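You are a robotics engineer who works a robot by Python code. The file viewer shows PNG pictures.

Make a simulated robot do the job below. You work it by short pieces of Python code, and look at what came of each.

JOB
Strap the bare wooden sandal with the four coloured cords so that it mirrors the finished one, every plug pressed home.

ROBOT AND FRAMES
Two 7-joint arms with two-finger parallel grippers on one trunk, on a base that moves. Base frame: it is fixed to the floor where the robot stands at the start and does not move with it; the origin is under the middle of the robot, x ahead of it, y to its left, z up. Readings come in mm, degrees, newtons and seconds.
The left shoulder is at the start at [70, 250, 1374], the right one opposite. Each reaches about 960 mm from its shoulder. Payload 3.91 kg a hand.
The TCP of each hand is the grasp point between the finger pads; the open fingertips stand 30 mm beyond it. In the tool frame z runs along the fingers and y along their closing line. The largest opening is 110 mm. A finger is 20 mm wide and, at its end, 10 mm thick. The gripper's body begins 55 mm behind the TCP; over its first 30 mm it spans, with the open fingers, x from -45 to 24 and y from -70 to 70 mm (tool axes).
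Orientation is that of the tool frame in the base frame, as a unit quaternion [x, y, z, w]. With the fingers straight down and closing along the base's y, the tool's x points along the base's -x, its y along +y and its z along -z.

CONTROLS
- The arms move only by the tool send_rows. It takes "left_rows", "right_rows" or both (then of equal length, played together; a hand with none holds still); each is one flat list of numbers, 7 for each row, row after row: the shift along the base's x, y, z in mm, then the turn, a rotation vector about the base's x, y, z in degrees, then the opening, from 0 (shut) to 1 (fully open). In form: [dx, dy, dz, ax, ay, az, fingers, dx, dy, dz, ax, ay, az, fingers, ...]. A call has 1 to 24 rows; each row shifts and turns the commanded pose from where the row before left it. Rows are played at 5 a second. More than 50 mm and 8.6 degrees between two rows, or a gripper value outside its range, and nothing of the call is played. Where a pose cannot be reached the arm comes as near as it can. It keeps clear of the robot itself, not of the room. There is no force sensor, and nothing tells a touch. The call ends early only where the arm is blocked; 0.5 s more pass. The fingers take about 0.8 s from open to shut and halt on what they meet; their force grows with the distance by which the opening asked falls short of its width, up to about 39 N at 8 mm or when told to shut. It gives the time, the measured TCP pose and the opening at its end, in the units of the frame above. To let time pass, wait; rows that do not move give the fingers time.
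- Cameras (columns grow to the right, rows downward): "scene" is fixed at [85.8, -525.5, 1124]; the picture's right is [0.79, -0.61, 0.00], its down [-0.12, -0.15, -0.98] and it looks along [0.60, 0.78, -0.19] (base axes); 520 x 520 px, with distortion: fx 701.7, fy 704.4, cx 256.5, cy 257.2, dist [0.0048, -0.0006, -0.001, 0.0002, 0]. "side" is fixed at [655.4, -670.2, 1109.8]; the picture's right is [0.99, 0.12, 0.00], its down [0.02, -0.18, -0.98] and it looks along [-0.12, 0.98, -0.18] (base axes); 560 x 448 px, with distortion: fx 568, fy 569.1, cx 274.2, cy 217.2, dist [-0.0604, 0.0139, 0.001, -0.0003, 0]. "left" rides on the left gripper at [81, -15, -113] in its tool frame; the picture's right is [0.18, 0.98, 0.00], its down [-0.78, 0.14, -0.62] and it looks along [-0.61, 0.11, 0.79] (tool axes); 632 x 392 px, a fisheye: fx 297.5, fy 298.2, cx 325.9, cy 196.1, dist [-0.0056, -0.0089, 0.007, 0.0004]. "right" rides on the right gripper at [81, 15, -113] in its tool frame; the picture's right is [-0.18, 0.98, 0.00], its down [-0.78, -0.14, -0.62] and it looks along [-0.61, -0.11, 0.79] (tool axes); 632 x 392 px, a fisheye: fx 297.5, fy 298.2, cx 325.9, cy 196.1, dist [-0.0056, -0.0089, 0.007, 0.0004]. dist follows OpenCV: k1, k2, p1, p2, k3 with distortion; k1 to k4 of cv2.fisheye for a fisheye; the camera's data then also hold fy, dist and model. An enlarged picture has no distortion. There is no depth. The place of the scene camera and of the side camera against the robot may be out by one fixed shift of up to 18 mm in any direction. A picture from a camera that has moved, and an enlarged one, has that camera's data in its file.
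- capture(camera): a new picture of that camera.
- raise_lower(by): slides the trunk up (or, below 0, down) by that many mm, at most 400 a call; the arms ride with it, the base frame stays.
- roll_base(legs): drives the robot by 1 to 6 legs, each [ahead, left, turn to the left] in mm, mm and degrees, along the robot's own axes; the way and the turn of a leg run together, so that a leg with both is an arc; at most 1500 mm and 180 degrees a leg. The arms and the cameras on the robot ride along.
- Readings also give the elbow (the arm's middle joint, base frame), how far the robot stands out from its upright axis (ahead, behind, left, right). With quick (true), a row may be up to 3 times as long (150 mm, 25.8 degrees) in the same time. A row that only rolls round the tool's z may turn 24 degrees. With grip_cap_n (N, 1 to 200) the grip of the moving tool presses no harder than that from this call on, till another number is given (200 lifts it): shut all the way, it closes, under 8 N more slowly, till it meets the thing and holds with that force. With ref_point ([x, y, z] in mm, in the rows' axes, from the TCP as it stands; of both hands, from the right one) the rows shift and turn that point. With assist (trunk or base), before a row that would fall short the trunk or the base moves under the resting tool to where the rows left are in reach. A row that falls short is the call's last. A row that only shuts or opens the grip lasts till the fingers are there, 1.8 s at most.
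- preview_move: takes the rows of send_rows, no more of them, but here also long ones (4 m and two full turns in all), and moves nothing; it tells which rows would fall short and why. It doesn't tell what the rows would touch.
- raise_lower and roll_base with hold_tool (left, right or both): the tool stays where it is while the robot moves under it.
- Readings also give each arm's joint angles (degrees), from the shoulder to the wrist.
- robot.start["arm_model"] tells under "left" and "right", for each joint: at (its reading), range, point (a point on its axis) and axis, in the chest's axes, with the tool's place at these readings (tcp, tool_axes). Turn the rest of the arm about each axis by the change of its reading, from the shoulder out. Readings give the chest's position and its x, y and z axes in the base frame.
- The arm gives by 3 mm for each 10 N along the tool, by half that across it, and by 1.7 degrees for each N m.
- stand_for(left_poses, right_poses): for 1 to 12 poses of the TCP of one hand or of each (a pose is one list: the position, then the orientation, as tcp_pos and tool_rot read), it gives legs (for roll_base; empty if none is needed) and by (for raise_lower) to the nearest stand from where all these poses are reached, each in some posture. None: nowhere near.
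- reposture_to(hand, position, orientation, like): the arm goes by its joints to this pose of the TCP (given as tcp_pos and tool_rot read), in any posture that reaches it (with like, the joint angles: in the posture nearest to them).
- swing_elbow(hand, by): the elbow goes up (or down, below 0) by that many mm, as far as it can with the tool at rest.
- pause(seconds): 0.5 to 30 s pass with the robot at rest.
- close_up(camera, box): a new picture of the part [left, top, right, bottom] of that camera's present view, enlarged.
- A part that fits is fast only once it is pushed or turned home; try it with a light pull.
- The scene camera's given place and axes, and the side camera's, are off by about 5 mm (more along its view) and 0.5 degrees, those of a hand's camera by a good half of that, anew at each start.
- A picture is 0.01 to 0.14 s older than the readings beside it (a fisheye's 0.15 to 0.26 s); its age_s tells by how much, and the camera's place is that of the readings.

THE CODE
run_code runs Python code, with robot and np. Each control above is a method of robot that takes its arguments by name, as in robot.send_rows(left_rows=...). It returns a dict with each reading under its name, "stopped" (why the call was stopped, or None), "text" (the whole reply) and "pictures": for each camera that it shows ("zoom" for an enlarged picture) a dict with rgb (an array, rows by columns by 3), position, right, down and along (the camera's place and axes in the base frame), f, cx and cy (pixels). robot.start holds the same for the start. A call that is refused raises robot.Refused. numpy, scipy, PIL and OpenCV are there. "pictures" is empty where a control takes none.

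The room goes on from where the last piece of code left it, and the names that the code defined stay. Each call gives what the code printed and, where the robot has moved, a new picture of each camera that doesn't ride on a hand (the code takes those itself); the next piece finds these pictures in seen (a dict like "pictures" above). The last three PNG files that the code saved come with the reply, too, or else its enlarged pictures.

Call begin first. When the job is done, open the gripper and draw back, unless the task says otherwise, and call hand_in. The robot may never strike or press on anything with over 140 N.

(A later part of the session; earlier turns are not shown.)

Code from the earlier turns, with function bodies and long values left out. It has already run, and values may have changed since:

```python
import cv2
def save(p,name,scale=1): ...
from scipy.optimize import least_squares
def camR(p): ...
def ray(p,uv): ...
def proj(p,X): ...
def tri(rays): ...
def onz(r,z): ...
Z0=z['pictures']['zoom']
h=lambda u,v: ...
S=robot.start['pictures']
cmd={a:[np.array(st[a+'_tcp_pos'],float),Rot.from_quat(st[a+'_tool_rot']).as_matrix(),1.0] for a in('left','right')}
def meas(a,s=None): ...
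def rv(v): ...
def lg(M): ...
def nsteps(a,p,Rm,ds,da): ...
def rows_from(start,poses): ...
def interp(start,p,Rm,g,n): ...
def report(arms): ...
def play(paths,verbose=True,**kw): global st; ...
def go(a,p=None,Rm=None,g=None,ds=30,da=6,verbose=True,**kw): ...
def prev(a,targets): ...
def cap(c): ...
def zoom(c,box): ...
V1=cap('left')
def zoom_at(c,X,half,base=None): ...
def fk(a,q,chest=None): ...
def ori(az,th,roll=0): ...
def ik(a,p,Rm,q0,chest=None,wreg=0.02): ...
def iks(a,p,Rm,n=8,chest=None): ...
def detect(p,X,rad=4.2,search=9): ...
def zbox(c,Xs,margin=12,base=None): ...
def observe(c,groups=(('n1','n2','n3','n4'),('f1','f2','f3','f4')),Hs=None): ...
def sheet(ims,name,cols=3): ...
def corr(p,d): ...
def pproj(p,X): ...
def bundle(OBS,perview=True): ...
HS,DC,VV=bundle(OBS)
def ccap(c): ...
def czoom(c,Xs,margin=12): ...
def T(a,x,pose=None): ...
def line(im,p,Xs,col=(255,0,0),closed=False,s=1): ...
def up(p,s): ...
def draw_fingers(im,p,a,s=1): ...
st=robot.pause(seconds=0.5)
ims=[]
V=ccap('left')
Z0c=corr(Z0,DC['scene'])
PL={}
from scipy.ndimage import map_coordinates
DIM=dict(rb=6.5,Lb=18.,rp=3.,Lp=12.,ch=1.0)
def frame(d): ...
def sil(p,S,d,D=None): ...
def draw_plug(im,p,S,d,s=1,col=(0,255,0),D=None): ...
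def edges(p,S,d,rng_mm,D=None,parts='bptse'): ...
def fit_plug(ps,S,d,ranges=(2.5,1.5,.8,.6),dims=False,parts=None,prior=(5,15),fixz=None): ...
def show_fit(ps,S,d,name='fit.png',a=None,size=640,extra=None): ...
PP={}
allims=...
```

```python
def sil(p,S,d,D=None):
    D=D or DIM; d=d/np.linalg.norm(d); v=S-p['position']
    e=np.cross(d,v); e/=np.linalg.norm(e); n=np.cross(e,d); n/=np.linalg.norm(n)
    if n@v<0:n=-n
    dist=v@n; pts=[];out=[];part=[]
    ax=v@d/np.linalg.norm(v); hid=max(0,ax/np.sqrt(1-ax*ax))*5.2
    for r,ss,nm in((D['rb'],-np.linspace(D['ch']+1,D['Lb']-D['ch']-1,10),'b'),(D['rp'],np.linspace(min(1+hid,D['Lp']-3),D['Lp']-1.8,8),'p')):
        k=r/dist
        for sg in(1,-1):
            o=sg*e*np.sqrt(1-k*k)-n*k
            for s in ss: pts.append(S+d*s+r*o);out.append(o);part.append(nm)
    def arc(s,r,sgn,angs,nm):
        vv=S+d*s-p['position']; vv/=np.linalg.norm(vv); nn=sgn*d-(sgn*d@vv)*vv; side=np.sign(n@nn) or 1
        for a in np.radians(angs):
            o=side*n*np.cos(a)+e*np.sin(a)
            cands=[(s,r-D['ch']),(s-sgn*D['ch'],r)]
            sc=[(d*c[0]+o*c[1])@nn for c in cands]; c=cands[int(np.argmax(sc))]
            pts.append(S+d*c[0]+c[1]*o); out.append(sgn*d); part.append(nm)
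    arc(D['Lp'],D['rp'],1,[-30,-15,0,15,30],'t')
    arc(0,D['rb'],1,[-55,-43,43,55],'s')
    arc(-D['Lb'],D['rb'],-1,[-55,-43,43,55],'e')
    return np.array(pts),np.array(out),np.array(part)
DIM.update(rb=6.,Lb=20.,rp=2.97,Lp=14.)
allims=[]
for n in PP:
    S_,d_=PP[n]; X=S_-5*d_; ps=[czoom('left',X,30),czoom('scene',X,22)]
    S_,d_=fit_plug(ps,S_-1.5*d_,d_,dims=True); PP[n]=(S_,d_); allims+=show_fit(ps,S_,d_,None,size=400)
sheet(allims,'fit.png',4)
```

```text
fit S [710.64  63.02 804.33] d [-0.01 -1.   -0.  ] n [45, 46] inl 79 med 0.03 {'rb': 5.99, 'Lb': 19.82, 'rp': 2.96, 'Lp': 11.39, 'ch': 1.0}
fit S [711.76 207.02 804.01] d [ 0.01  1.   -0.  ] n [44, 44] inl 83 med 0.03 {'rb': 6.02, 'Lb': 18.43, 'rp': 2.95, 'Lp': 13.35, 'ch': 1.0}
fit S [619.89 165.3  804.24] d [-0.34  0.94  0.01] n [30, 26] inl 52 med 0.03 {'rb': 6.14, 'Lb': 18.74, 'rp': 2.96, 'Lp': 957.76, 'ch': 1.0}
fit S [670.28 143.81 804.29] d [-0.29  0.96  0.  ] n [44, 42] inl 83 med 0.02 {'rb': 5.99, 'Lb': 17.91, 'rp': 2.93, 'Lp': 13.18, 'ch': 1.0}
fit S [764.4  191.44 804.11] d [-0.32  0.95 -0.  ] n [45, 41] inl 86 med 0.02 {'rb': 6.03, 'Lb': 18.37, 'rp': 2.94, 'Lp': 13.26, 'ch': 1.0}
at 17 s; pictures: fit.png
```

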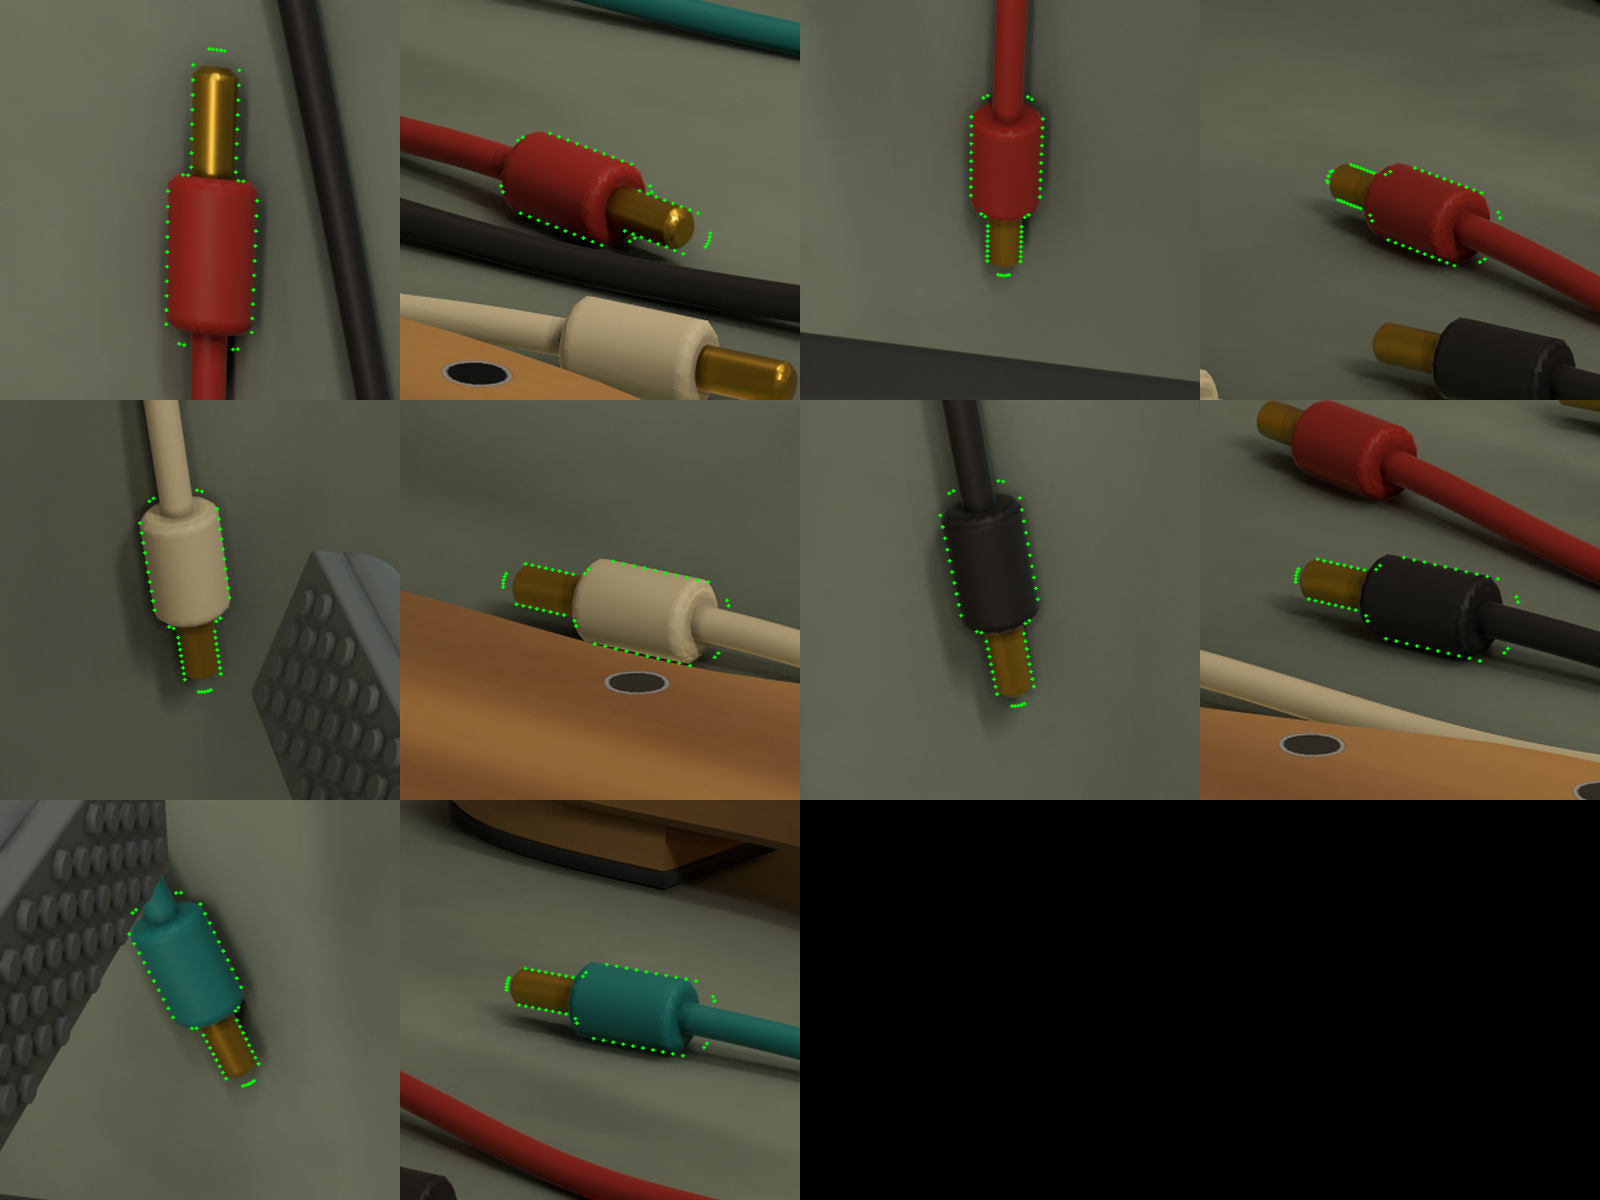

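```python
DIM.update(rb=6.,Lb=18.,rp=2.96,Lp=13.)
for n in PP:
    S_,d_=PP[n]; X=S_-5*d_; ps=[czoom('left',X,30),czoom('scene',X,22)]
    PP[n]=fit_plug(ps,S_,d_); fit_plug(ps,*PP[n],dims=True,ranges=(.8,.6))
go('left',[690,130,930],ori(180,0),g=0.3)
ims=[]
for c in('side','scene'):
    p=czoom(c,T('left',[0,0,-100]),105); im=up(p,1.6)
    for zt in(-55,-85,-115,-145,-190): line(im,p,T('left',[[24,0,zt],[-45,0,zt]]),(255,255,0),s=1.6)
    ims.append(im)
sheet(ims,'g.png',2)
V2=ccap('left'); save(V2,'l.png',2)
zs=czoom('scene',[[520,300,820],[700,330,850],[700,500,820]],45); save(zs,'zs.png',2)
```

```text
fit S [710.64  64.58 804.32] d [-0.01 -1.   -0.  ] n [45, 48] inl 76 med 0.03 
fit S [710.64  64.5  804.33] d [-0.01 -1.   -0.  ] n [43, 48] inl 77 med 0.03 {'rb': 6.0, 'Lb': 18.24, 'rp': 2.96, 'Lp': 12.89, 'ch': 1.0}
fit S [711.76 207.08 804.05] d [ 0.01  1.   -0.  ] n [44, 45] inl 81 med 0.04 
fit S [711.77 206.95 804.04] d [ 0.01  1.   -0.  ] n [44, 43] inl 84 med 0.03 {'rb': 6.03, 'Lb': 18.37, 'rp': 2.95, 'Lp': 13.43, 'ch': 1.0}
fit S [620.13 164.67 804.24] d [-0.34  0.94 -0.  ] n [44, 45] inl 81 med 0.05 
fit S [620.06 164.86 804.17] d [-0.34  0.94  0.  ] n [49, 47] inl 85 med 0.04 {'rb': 6.15, 'Lb': 18.22, 'rp': 2.95, 'Lp': 12.7, 'ch': 1.0}
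fit S [670.25 143.87 804.29] d [-0.29  0.96  0.  ] n [44, 40] inl 83 med 0.04 
fit S [670.28 143.8  804.29] d [-0.29  0.96 -0.  ] n [44, 43] inl 83 med 0.03 {'rb': 5.98, 'Lb': 17.88, 'rp': 2.92, 'Lp': 13.18, 'ch': 1.0}
fit S [764.35 191.48 804.18] d [-0.33  0.94  0.  ] n [44, 41] inl 81 med 0.04 
fit S [764.38 191.44 804.17] d [-0.32  0.95 -0.  ] n [45, 43] inl 87 med 0.02 {'rb': 6.02, 'Lb': 18.38, 'rp': 2.94, 'Lp': 13.26, 'ch': 1.0}
left t 20.6 tcp [688.8 128.2 932.3] err [-1.2 -1.8  2.3] rot err [ 0.46 -0.    0.11] w 32.9 J [54.8, 17.4, -64.1, 64.0, 53.8, -86.7, 40.1] elb [390.9, 352.1, 1156.6]
at 21 s; pictures: scene, side, g.png, l.png, zs.png
```

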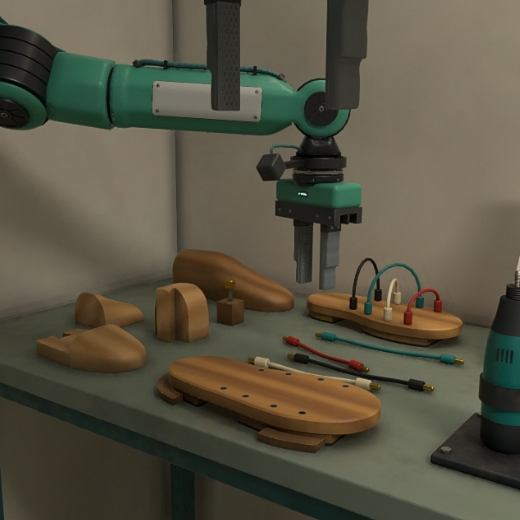

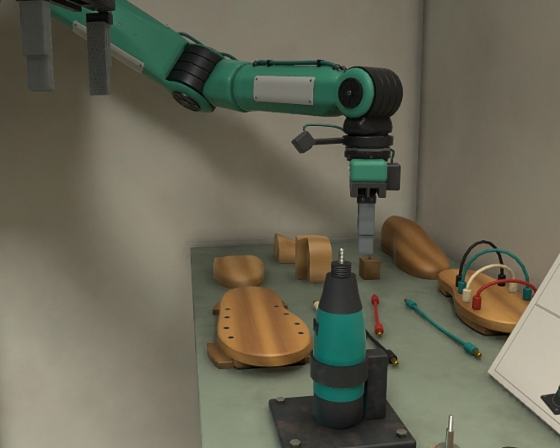

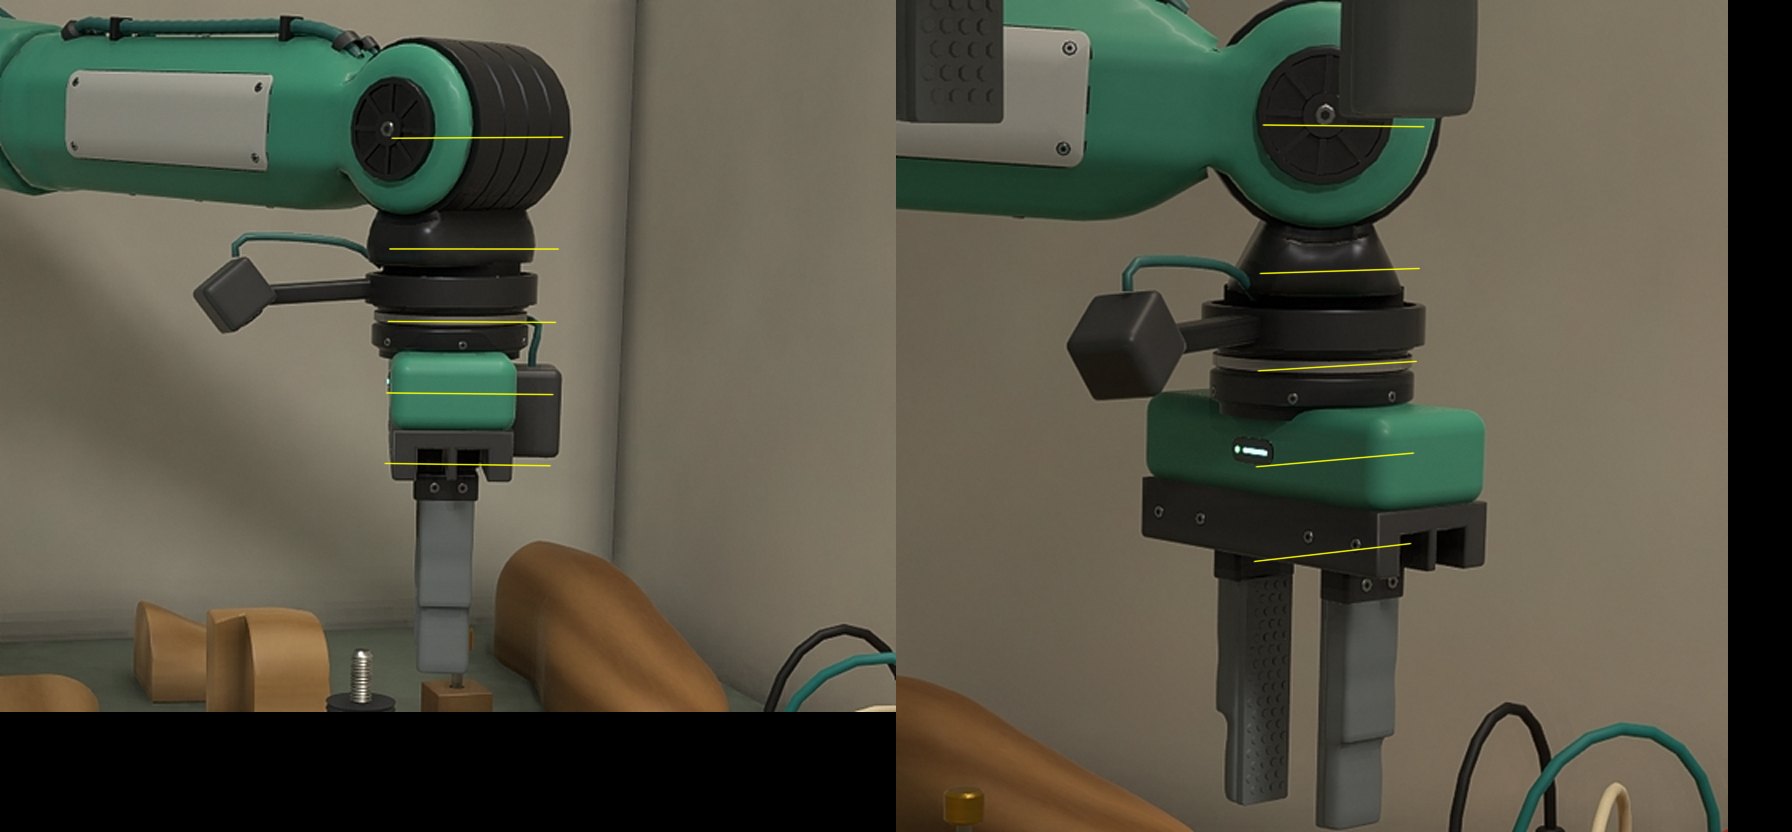

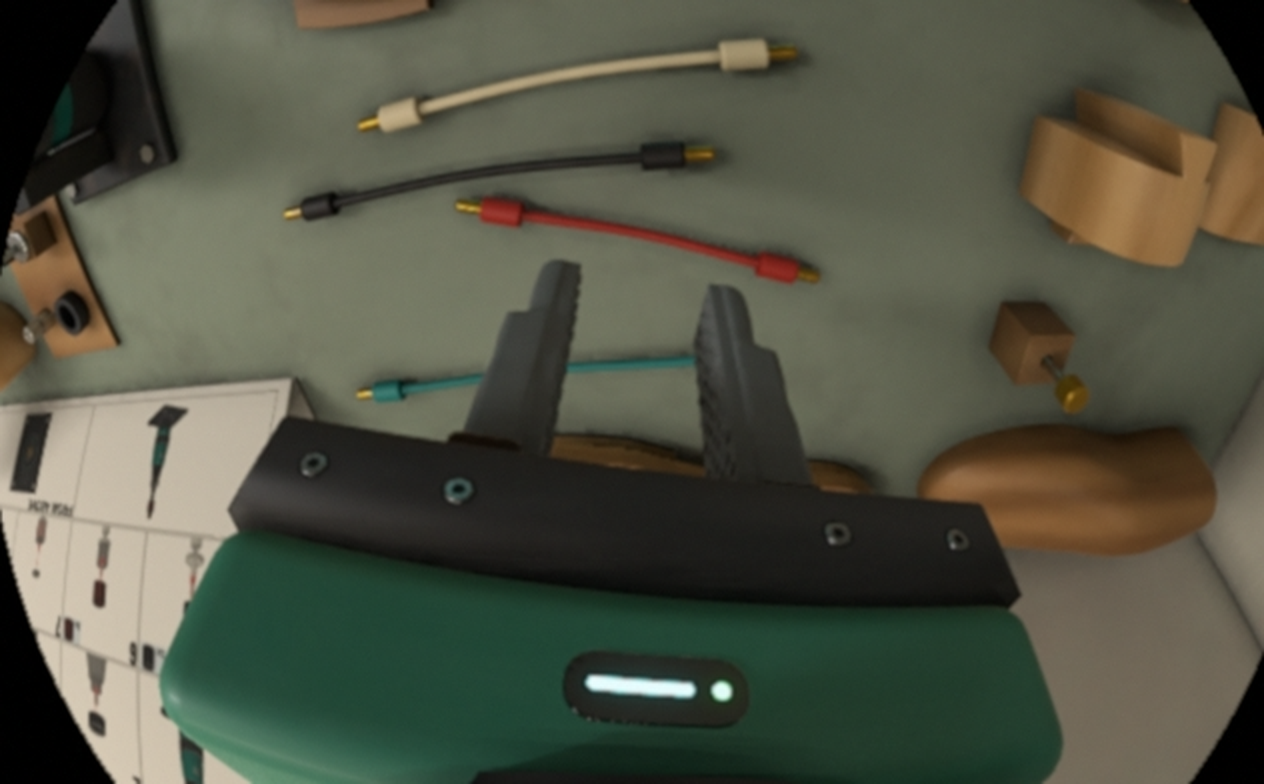

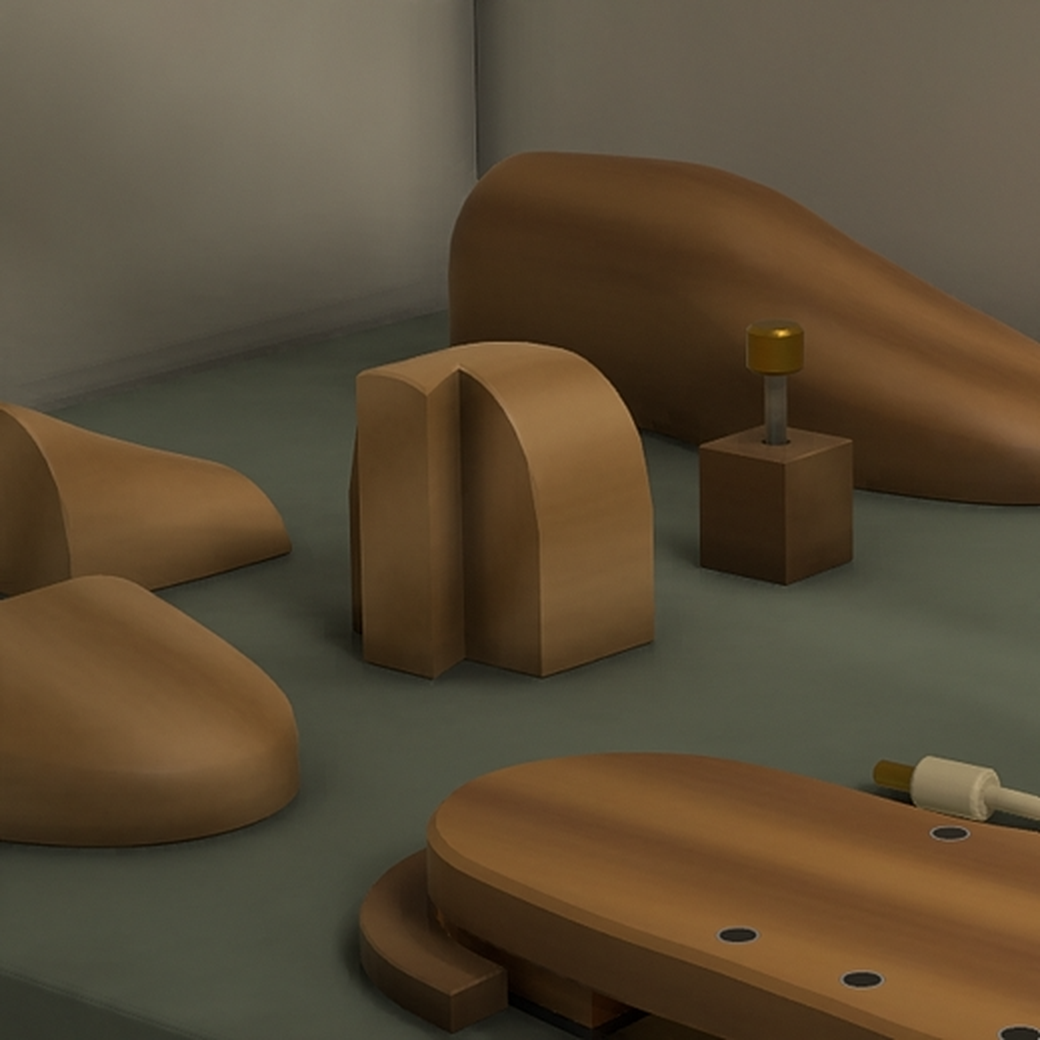

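```python
TZ=798.2
for n,uv in [('mid1',(433,680)),('mid2',(541,677)),('mid3',(653,641)),('block',(785,585)),('toe tip',(250,830)),('toe side',(100,847)),('heel',(290,552))]: print(n,onz(ray(zs,h(*uv)),TZ))
print('mid top',tri([ray(zs,h(459,368)),ray(V2,h(1075,122))]), 'pin',tri([ray(zs,h(775,330)),ray(V2,h(1072,398))]))
V1c=corr(V1,DC['left'])
print('toe top',tri([ray(zs,h(100,577)),ray(V1c,h(1055,100))]))
print('outline',[onz(ray(V1c,h(*uv)),827).round(0)[:2].tolist() for uv in [(337,140),(380,210),(470,228),(560,205),(620,178),(720,170),(790,140),(808,90),(780,40),(700,10),(560,12),(440,28),(370,70)]])
print('edge',[onz(ray(V1c,h(*uv)),TZ).round(0)[:2].tolist() for uv in [(100,113),(250,42),(370,3)]])
print('drill',tri([ray(corr(S['scene'],DC['scene']),(518,262)),ray(corr(S['side'],DC['side']),(342,250))]))
def track(a,q,poses,chest=None):
    out=[]
    for p,Rm in poses:
        q,e,m=ik(a,np.array(p,float),Rm,q,chest); out.append((q,e,m)); print('  ',np.round(p),q.round(0),'err',round(e,1),'margin',round(m),'elbow',fk(a,q,chest)[2][3].round(0))
    return q
print('branch A')
q=track('left',np.array(st['left_joint angles']),[([712,190,900],ori(225,-10)),([712,190,832],ori(270,-20)),([712,190,900],ori(270,-20)),([680,150,920],ori(270,10)),([650,100,920],ori(270,40)),([609,20,848],ori(270,70)),([609,20,848],ori(300,70)),([566,115,848],ori(270,70))])
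print('branch B')
q=track('left',np.array([65,12,-104,57,-108,80,-17.]),[([712,190,832],ori(270,-20)),([712,190,900],ori(270,-20)),([680,150,920],ori(270,10)),([650,100,920],ori(270,40)),([609,20,848],ori(270,70)),([609,20,848],ori(300,70)),([566,115,848],ori(270,70))])
```

```text
mid1 [578.1  315.06 798.2 ]
mid2 [601.27 300.53 798.2 ]
mid3 [640.88 308.54 798.2 ]
block [698.15 329.02 798.2 ]
toe tip [488.96 245.63 798.2 ]
toe side [456.98 256.24 798.2 ]
heel [605.49 440.02 798.2 ]
mid top (array([587.72, 281.36, 875.21]), [19.84, 19.84]) pin (array([715.3 , 350.59, 862.46]), [4.08, 4.08])
toe top (array([470.55, 299.92, 852.29]), [9.84, 9.84])
outline [[569.0, -78.0], [611.0, -50.0], [617.0, 7.0], [597.0, 58.0], [576.0, 88.0], [562.0, 140.0], [537.0, 174.0], [507.0, 176.0], [485.0, 155.0], [479.0, 113.0], [491.0, 44.0], [503.0, -18.0], [527.0, -57.0]]
edge [[549.0, -321.0], [510.0, -161.0], [490.0, -73.0]]
drill (array([ 659.24, -175.53,  980.89]), [5.03, 5.03])
branch A
   [712 190 900] [ 56.  20. -71.  60.  49. -78.  84.] err 0.0 margin 37 elbow [ 390.  371. 1166.]
   [712 190 832] [ 55.   6. -68.  34.  38. -80. 122.] err 0.0 margin 29 elbow [ 400.  270. 1148.]
   [712 190 900] [ 61.  13. -78.  49.  49. -87. 129.] err 0.0 margin 28 elbow [ 415.  320. 1184.]
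   [680 150 920] [ 57.  24. -71.  66.  69. -75. 127.] err 0.0 margin 40 elbow [ 384.  396. 1175.]
   [650 100 920] [ 45.  26. -58.  69.  88. -63. 112.] err 0.0 margin 49 elbow [ 337.  412. 1124.]
   [609  20 848] [ 30.  11. -37.  51. 103. -65.  80.] err 0.0 margin 34 elbow [ 281.  315. 1040.]
   [609  20 848] [ 17.  15. -37.  71.  93. -31. 100.] err 0.0 margin 38 elbow [ 202.  340. 1007.]
   [566 115 848] [ 22.  21. -31.  63. 103. -70.  80.] err 0.0 margin 44 elbow [ 225.  381. 1029.]
branch B
   [712 190 832] [  64.    6. -101.   34. -112.   72.  -52.] err 0.0 margin 29 elbow [ 426.  274. 1192.]
   [712 190 900] [  70.   13. -103.   49. -110.   78.  -46.] err 0.0 margin 36 elbow [ 440.  319. 1238.]
   [680 150 920] [ 66.  26. -90.  65. -97.  65. -51.] err 0.0 margin 49 elbow [ 408.  405. 1226.]
   [650 100 920] [ 54.  30. -75.  69. -80.  54. -68.] err 0.0 margin 53 elbow [ 362.  431. 1168.]
   [609  20 848] [  39.   18.  -64.   51.  -50.   54. -106.] err 0.0 margin 41 elbow [ 318.  357. 1079.]
   [609  20 848] [ 25.  22. -55.  71. -66.  20. -86.] err 0.0 margin 45 elbow [ 242.  385. 1039.]
   [566 115 848] [  29.   29.  -53.   63.  -57.   60. -105.] err 0.0 margin 52 elbow [ 257.  427. 1067.]
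at 21 s; pictures: none, as the robot has not moved
```

```python
TIP=30.5
def grasp_pose(S,d,th=70,a1=-20.3,b1=5.2,b=(0,0,-1)):
    a=d/np.linalg.norm(d); b=np.array(b,float); b=b-(b@a)*a; b/=np.linalg.norm(b); t=np.radians(th)
    z=np.cos(t)*a+np.sin(t)*b; x=-np.sin(t)*a+np.cos(t)*b
    return S+a1*a+b1*b-10*x-TIP*z, np.array([x,np.cross(z,x),z]).T
def settle(a,p,Rm=None,tol=.45,n=3,verbose=False,**kw):
    """move so that the measured pose is p, Rm"""
    p=np.array(p,float)
    for i in range(n):
        mp,mR=meas(a); e=p-mp; w=np.zeros(3) if Rm is None else lg(Rm@mR.T)
        if np.linalg.norm(e)<tol and np.linalg.norm(w)<.3: break
        go(a,cmd[a][0]+e,rv(w if np.linalg.norm(w)>.25 else 0*w)@cmd[a][1],verbose=False,**kw)
        if verbose: print('  settle',meas(a)[0]-p)
    print('settled',a,meas(a)[0],'off',meas(a)[0]-p,'rot',None if Rm is None else lg(meas(a)[1]@Rm.T),'w',st[a+'_gripper_width'])
def look(S,d,cams=('left','scene','side'),m=None):
    X=S-3*d; ps=[]
    for c in cams:
        b=ccap(c); dep=(X-b['position'])@b['along']; ps.append(corr(zbox(c,np.atleast_2d(X),max(16,(m or 28)*b['f']/dep),b),DC[c]))
    return ps
S_,d_=PP['rL']; d_=d_*[1,1,0]; gp,gR=grasp_pose(S_,d_); print(gp,gR)
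go('left',[712,180,900],ori(225,-10),g=0.25)
go('left',gp+[0,0,40],gR)
go('left',gp+[0,0,16],gR,ds=12)
settle('left',gp+[0,0,14],gR,verbose=True)
ps=look(S_,d_); S2,d2=fit_plug(ps,S_,d_); show_fit(ps,S2,d2,a='left')
```

```text
[711.64 185.75 830.93] [[-0.01 -1.    0.  ]
 [-0.94  0.01  0.34]
 [-0.34  0.   -0.94]]
left t 22.5 tcp [711.5 176.7 900.7] err [-0.5 -3.3  0.7] rot err [-0.05  0.29  0.11] w 27.9 J [51.1, 17.7, -60.2, 61.3, 40.6, -83.1, 81.6] elb [376.8, 355.0, 1136.8]
left t 24.6 tcp [711.9 184.4 871.8] err [ 0.26 -1.35  0.87] rot err [0.11 0.25 0.29] w 27.9 J [51.8, 8.3, -57.9, 45.5, 29.3, -89.9, 121.9] elb [391.9, 288.7, 1137.7]
left t 25.3 tcp [712.3 184.7 847.7] err [ 0.66 -1.05  0.77] rot err [0.03 0.2  0.11] w 27.9 J [51.3, 6.4, -58.0, 40.5, 28.5, -86.1, 121.0] elb [391.5, 277.5, 1131.1]
  settle [-1.24  1.25  0.67]
  settle [ 0.66 -0.55 -0.23]
  settle [-1.04 -0.85  0.07]
settled left [710.6 184.9 845. ] off [-1.04 -0.85  0.07] rot [-0.13  0.13 -0.4 ] w 27.9
fit S [711.64 207.2  804.14] d [ 0.03  1.   -0.02] n [1, 33, 33] inl 51 med 0.07
at 27 s; pictures: scene, side, fit.png
```

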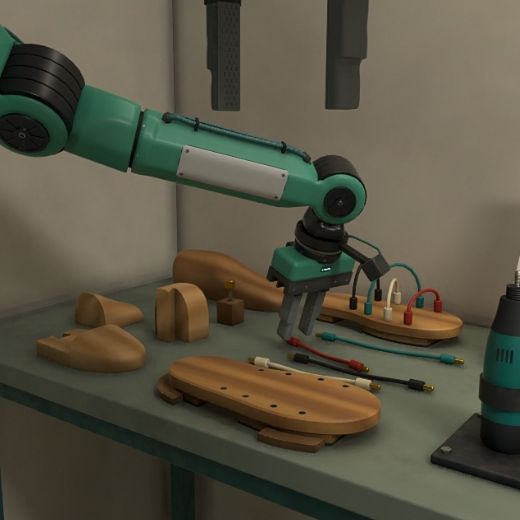

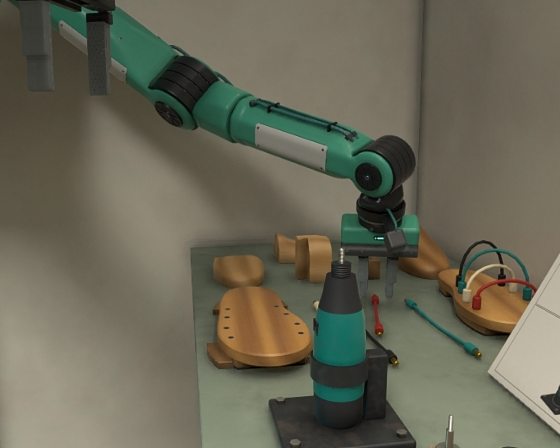

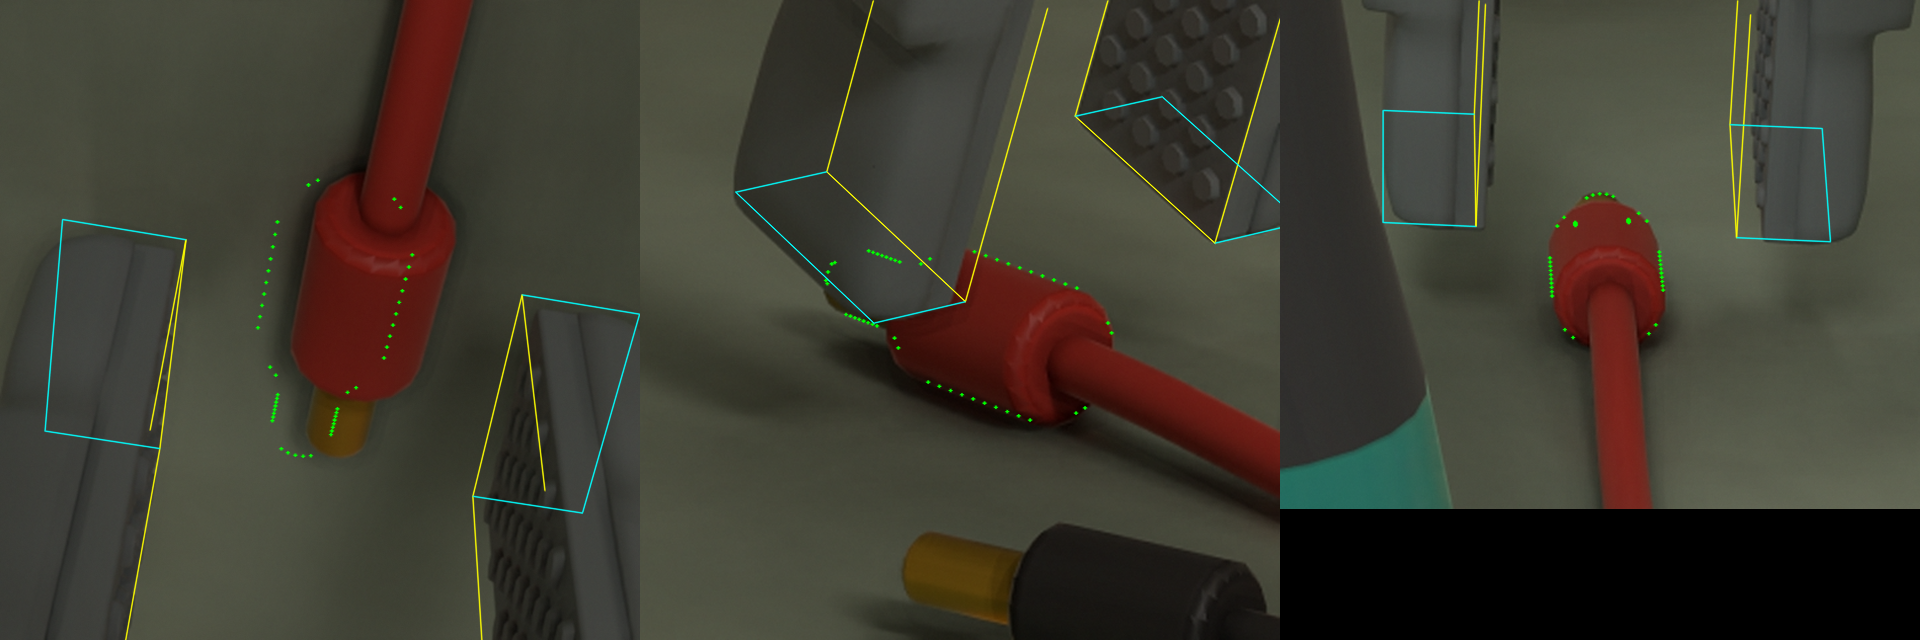

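```python
def getlab(p):
    if 'lab' not in p: p['lab']=cv2.GaussianBlur(cv2.cvtColor(p['rgb'].astype(np.float32)/255,cv2.COLOR_RGB2Lab),(0,0),1.0)
    return p['lab']
def coarse(p,S,d,rmm=6,parts='bptse'):
    """shift (3D, across the view) that lays the model on the picture's edges"""
    lab=cv2.GaussianBlur(getlab(p),(0,0),1.5)*np.float32([.6,1,1]); gx=cv2.Sobel(lab,cv2.CV_32F,1,0)/8; gy=cv2.Sobel(lab,cv2.CV_32F,0,1)/8
    P,O,part=sil(p,S,d); k=np.array([c in parts for c in part]); P,O,part=P[k],O[k],part[k]
    uv=proj(p,P); nn=proj(p,P+.5*O)-uv; nn/=np.linalg.norm(nn,axis=1)[:,None]
    dep=(S-p['position'])@p['along']; sc=p['f']/dep; r=int(rmm*sc); du=np.arange(-r,r+1); score=0
    Hh,W=lab.shape[:2]
    for (u,v),n,pt in zip(uv,nn,part):
        xs=np.clip(int(round(u))+du,0,W-1); ys=np.clip(int(round(v))+du,0,Hh-1)
        g=np.linalg.norm(gx[np.ix_(ys,xs)]*n[0]+gy[np.ix_(ys,xs)]*n[1],axis=2)
        score=score+np.sqrt(np.minimum(g,2.5))*(1 if pt in'bp' else 1.5)
    j,i=np.unravel_index(np.argmax(score),score.shape)
    return (du[i]*p['right']+du[j]*p['down'])/sc
def shifted(p,dv):
    q=dict(p); q['position']=p['position']+dv; return q
def hand_off(p,S,d,parts='bptse'):
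    """true minus read place of the hand, across the hand camera's view"""
    s=coarse(p,S,d,parts=parts); S2,d2=fit_plug([p],S+s,d,ranges=(1,.6),prior=(.5,3),parts=[parts])
    v=S-p['position']; v/=np.linalg.norm(v); o=S-S2
    print('hand off',o-(o@v)*v,'along view',o@v,'view',v); return o-(o@v)*v,S2,d2
o,S3,d3=hand_off(ps[0],S_,d_)
print('plug in tool',(S3-meas('left')[0])@meas('left')[1],' wanted',(S_-gp-[0,0,14])@gR)
show_fit(ps[:1],S3,d3,a='left')
print(cmd['left'][0]-gp)
```

```text
fit S [708.47 203.64 806.41] d [ 0.01  1.   -0.01] n [45] inl 45 med 0.05 
hand off [3.46 0.45 0.3 ] along view 4.000221671703888 view [-0.04  0.75 -0.66]
plug in tool [-4.48  2.28 42.66]  wanted [-6.07  0.   45.71]
[-0.08  0.34 12.8 ]
at 27 s; pictures: fit.png
```

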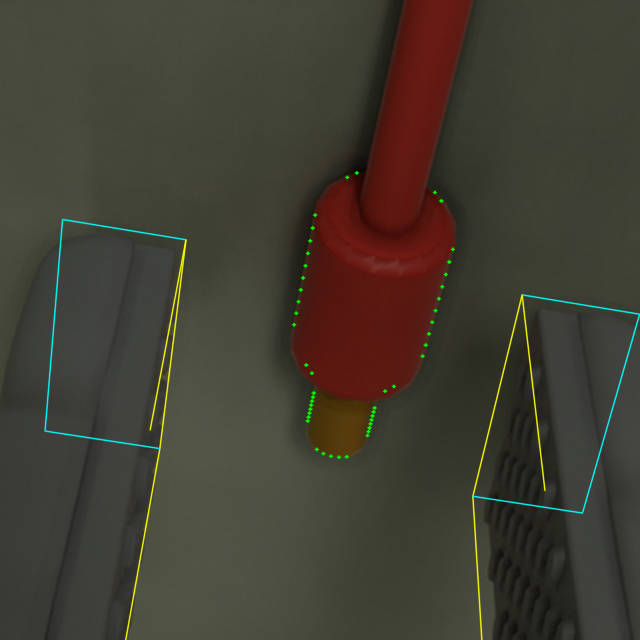

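```python
go('left',cmd['left'][0]+[-2.2,0,-6],ds=5)
go('left',cmd['left'][0]+[0,0,-6],ds=3)
ps=look(S_,d_); o,S3,d3=hand_off(ps[0],S_,d_)
print('true hand - wanted',meas('left')[0]+o-gp)
show_fit([shifted(ps[0],o)]+ps[1:],S_,d_,a='left')
```

```text
left t 28.1 tcp [710.4 187.1 838.1] err [1.05 1.01 0.36] rot err [-0.07  0.5  -0.01] w 27.9 J [50.7, 6.2, -58.0, 39.8, 28.1, -84.6, 120.7] elb [386.4, 273.7, 1129.3]
left t 29.0 tcp [709.1 184.6 833.4] err [-0.25 -1.49  1.66] rot err [-0.15  0.42 -0.03] w 27.9 J [50.5, 5.9, -58.0, 39.0, 27.9, -83.8, 120.6] elb [385.6, 274.6, 1124.6]
fit S [708.6  203.54 805.93] d [ 0.01  1.   -0.01] n [45] inl 45 med 0.04 
hand off [3.29 0.56 0.52] along view 3.8278890402181696 view [-0.03  0.78 -0.63]
true hand - wanted [ 0.75 -0.59  2.99]
at 29 s; pictures: scene, side, fit.png
```

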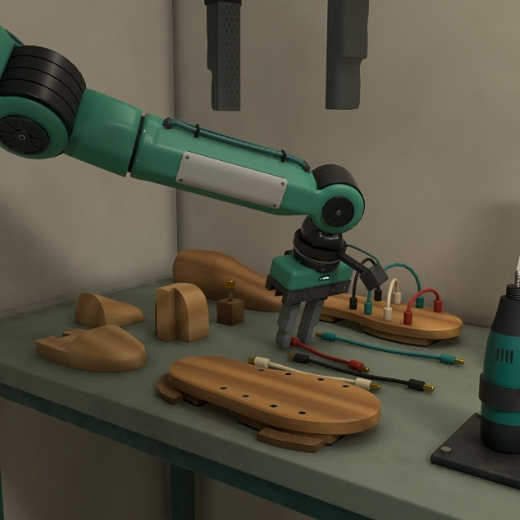

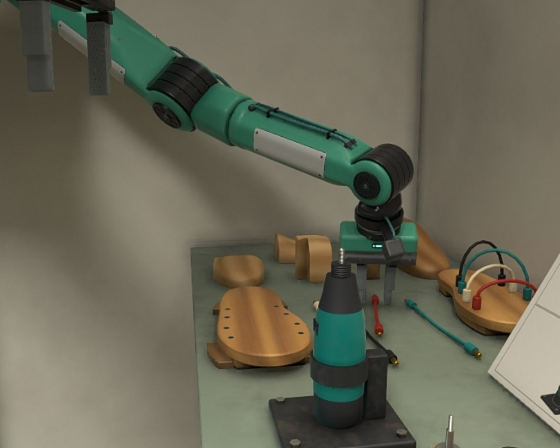

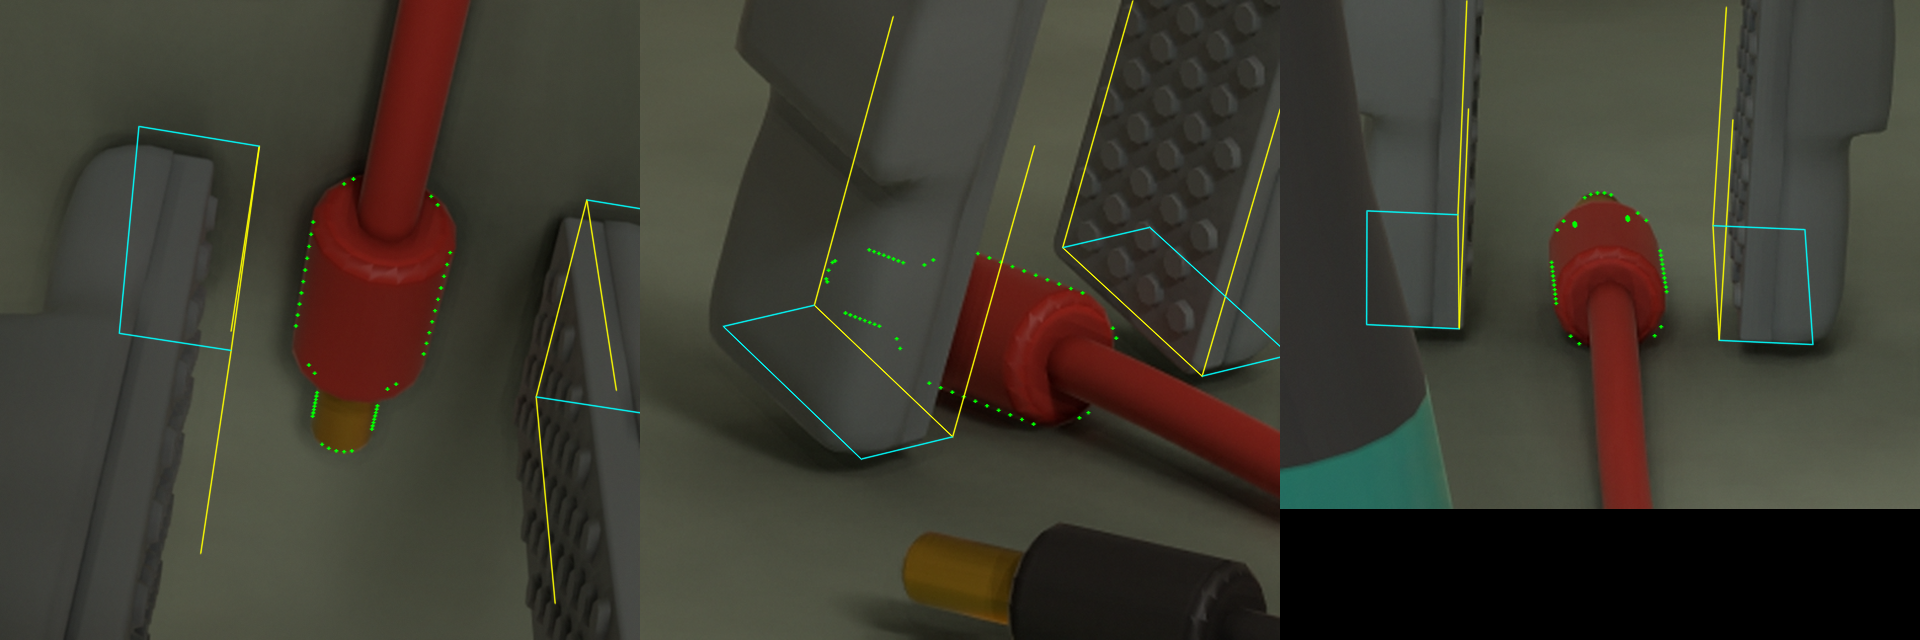

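```python
go('left',cmd['left'][0]+[-0.3,-2,-1.2],ds=3)
go('left',g=0.0)
go('left',cmd['left'][0]+[0,0,30],ds=8)
p,Rm=meas('left'); Sg=S_+[0,0,30]
ps=look(Sg,d_); s=coarse(ps[0],Sg,d_); S3,d3=fit_plug(ps[:1],Sg+s,d_,prior=(10,15))
print('in tool',(S3-p)@Rm,d3@Rm,'wanted',(S_-gp)@gR,d_@gR)
show_fit(ps,S3,d3,a='left')
```

```text
left t 29.5 tcp [710.  183.  832.1] err [ 0.95 -1.09  1.56] rot err [-0.07  0.34 -0.04] w 27.9 J [50.6, 5.5, -58.0, 38.4, 27.8, -83.7, 120.6] elb [387.1, 270.3, 1130.4]
left t 30.3 tcp [710.1 182.7 831.8] err [ 1.05 -1.39  1.26] rot err [-0.07  0.5  -0.01] w 10.6 J [50.7, 5.4, -58.0, 38.1, 27.8, -83.6, 120.5] elb [385.2, 272.2, 1130.2]
left t 31.6 tcp [706.7 182.2 862.1] err [-2.35 -1.89  1.56] rot err [-0.07  0.5  -0.01] w 10.6 J [50.5, 8.2, -57.0, 46.0, 28.0, -89.1, 121.6] elb [385.3, 287.6, 1130.2]
fit S [705.9  210.21 831.63] d [0.03 1.   0.05] n [45] inl 36 med 0.08 
in tool [-15.92   1.03  38.2 ] [-0.96 -0.02  0.29] wanted [-10.85   0.    32.56] [-0.94 -0.    0.34]
at 32 s; pictures: scene, side, fit.png
```

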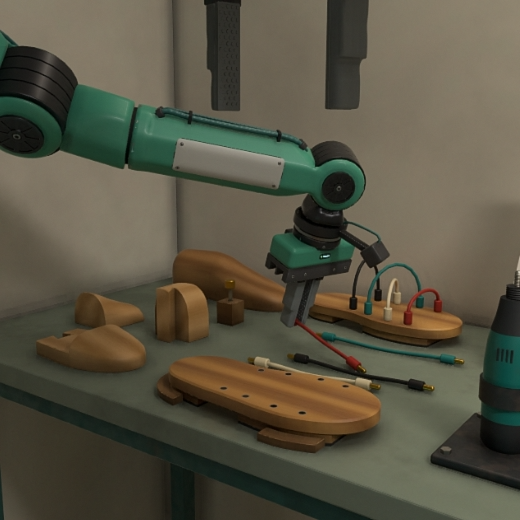

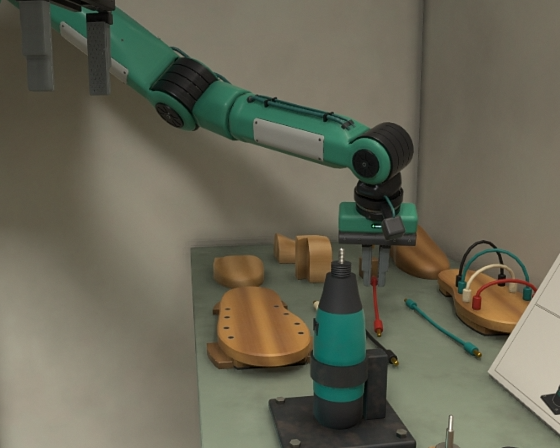

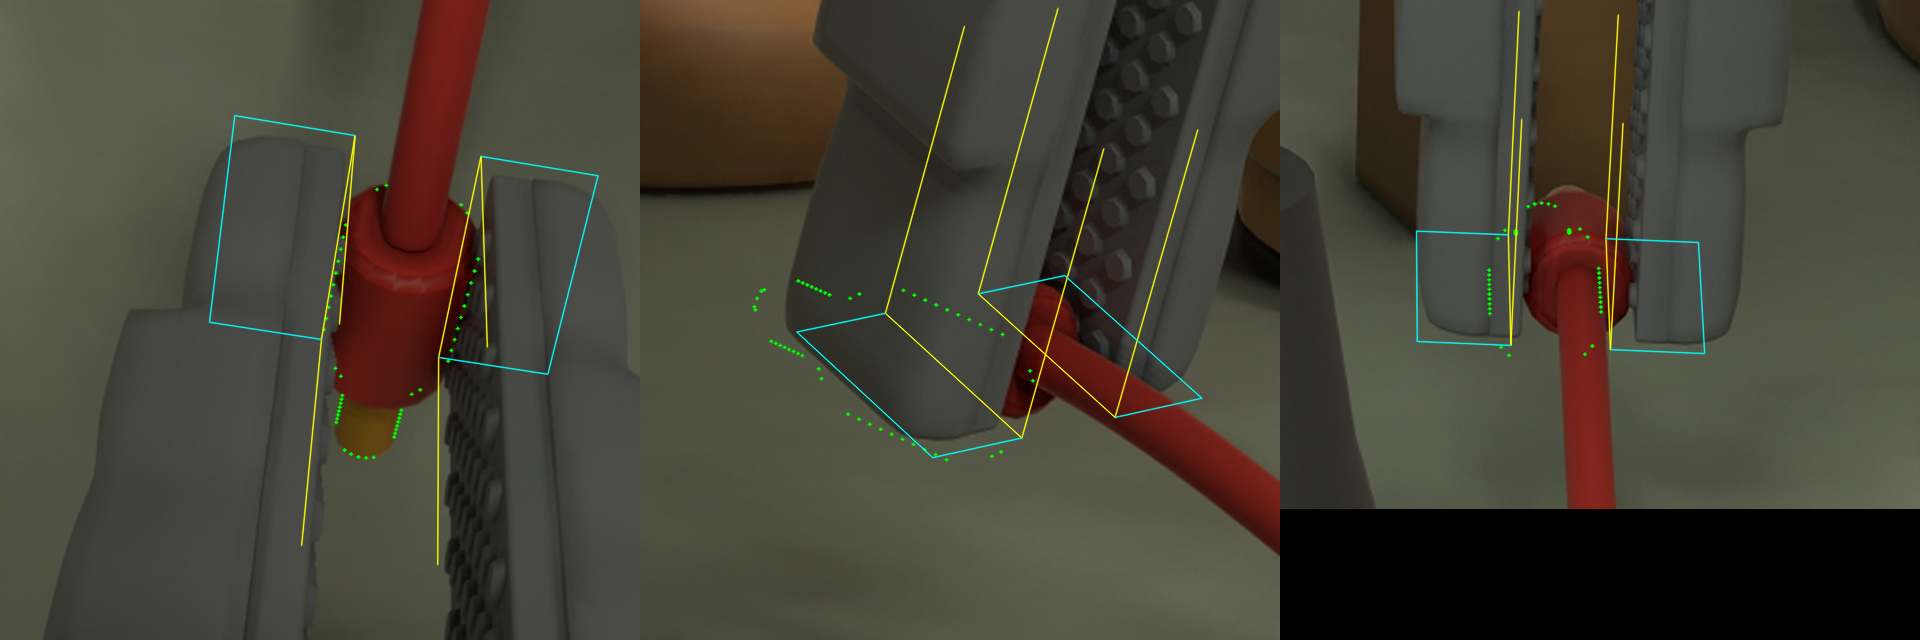

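```python
GT=((S_-gp)@gR,d_@gR)   # plug in the tool frame
def plug_pose(S,Rm,G=None): 
    G=G or GT; return np.array(S,float)-Rm@G[0],Rm
def go_plug(a,S,Rm,ds=25,da=6,G=None,verbose=True,**kw):
    G=G or GT; s0=cmd[a][0]+cmd[a][1]@G[0]; w=lg(Rm@cmd[a][1].T); S=np.array(S,float)
    n=int(max(1,np.ceil(np.linalg.norm(S-s0)/ds),np.ceil(np.linalg.norm(w)/da)))
    P=[]
    for i in range(1,n+1):
        Q=rv(w*i/n)@cmd[a][1]; P.append((s0+(S-s0)*i/n-Q@G[0],Q,cmd[a][2]))
    return play({a:P},verbose,**kw)
go('left',cmd['left'][0]+[-10,-10,90],ds=15)
a1=robot.close_up(camera='scene',box=[220,200,420,400])['pictures']['zoom']['rgb']
go_plug('left',[680,130,920],ori(270,25),da=5)
a2=robot.close_up(camera='scene',box=[220,200,420,400])['pictures']['zoom']['rgb']
go_plug('left',[650,80,900],ori(270,70),da=5)
a3=robot.close_up(camera='scene',box=[220,200,420,400])['pictures']['zoom']['rgb']
sheet([a1,a2,a3],'s.png')
```

```text
left t 34.3 tcp [697.2 174.7 952.1] err [-1.85  0.61  1.56] rot err [-0.07  0.5  -0.01] w 10.6 J [52.3, 12.8, -55.5, 61.9, 30.4, -102.4, 124.6] elb [387.6, 324.0, 1143.9]
left t 37.1 tcp [679.3 133.4 955.2] err [-0.7  -0.52  1.11] rot err [-0.    0.51  0.05] w 10.6 J [40.8, 16.6, -33.7, 69.9, 56.1, -88.1, 115.4] elb [334.7, 353.6, 1093.3]
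left t 39.5 tcp [649.2 107.  922.8] err [-0.8   0.12  1.47] rot err [-0.03  0.22 -0.25] w 10.6 J [29.7, 11.1, -15.1, 57.6, 87.5, -82.3, 87.2] elb [280.4, 322.1, 1043.0]
at 40 s; pictures: scene, side, s.png
```

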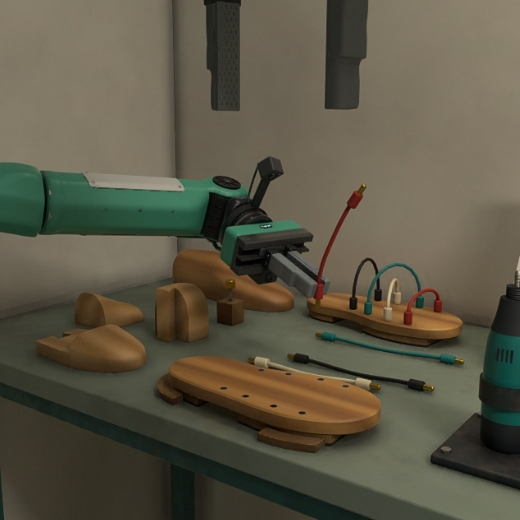

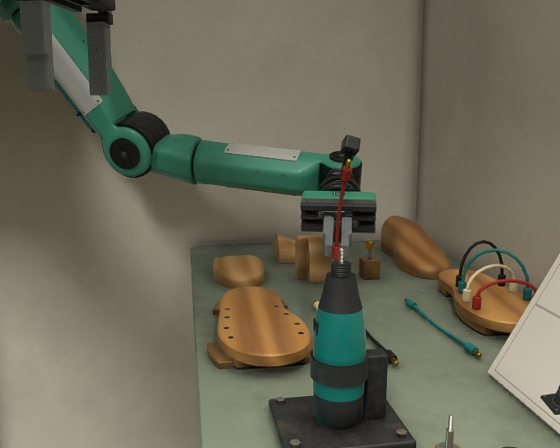

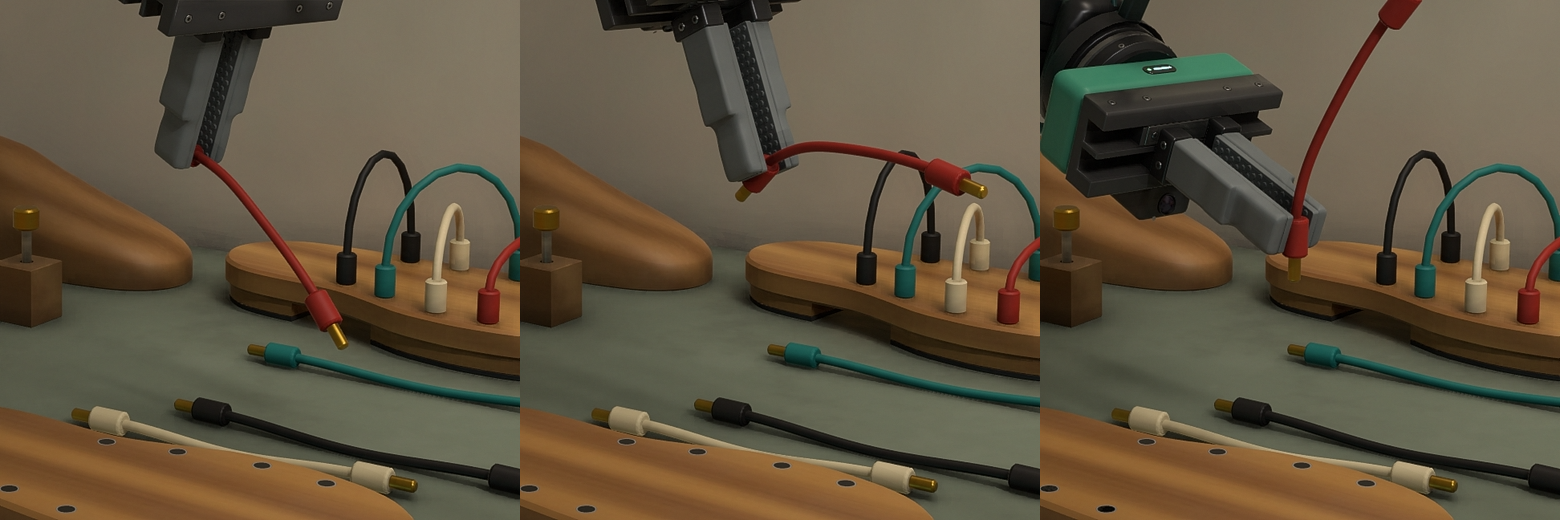

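```python
go_plug('left',HS['f1']+[0,0,45],ori(270,70))
go_plug('left',HS['f1']+[0,0,24],ori(270,70),ds=10)
st=robot.pause(seconds=3)
def ring(X,r=4.2):
    a=np.linspace(0,2*np.pi,32,endpoint=False); return np.array(X)+r*np.c_[np.cos(a),np.sin(a),0*a]
def draw_holes(im,p,s):
    for n in HS:
        if (HS[n]-p['position'])@p['along']>30: line(im,p,ring(HS[n]),(255,0,255),True,s)
p,Rm=meas('left'); Sg=p+Rm@GT[0]; dg=Rm@GT[1]
ps=look(Sg+[0,0,-8],dg,m=32)
rs=[]
for q in ps:
    s=coarse(q,Sg,dg); X=Sg+s; rs.append((q['position'],(X-q['position'])/np.linalg.norm(X-q['position']))); print(q['cam'],s)
X,e=tri(rs[1:]); print(X,e)
S3,d3=fit_plug(ps[1:],X,dg,ranges=(1.2,.8,.5))
show_fit(ps,S3,d3,a='left',extra=draw_holes); print('pred',Sg,dg)
```

```text
left t 44.0 tcp [609.4  17.1 893.7] err [ 0.5  -0.37  0.43] rot err [ 0.04  0.15 -0.21] w 10.6 J [24.3, 5.1, -18.5, 62.1, 82.8, -75.3, 89.0] elb [252.0, 278.7, 1020.0]
left t 45.0 tcp [609.5  17.7 874. ] err [0.6  0.23 1.73] rot err [-0.03  0.22 -0.25] w 10.6 J [24.5, 4.4, -18.3, 58.4, 83.2, -74.8, 85.6] elb [252.9, 274.2, 1017.6]
left [-0.48 -0.2   0.19]
scene [-0.   -0.21 -0.85]
side [-0.13 -0.15 -0.72]
[609.22  -9.48 852.23] [0.06, 0.06]
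fit S [609.28  -9.72 851.87] d [-0.    0.01 -1.  ] n [36, 46] inl 80 med 0.03 
pred [609.35  -9.17 852.95] [-0.  0. -1.]
at 48 s; pictures: scene, side, fit.png
```

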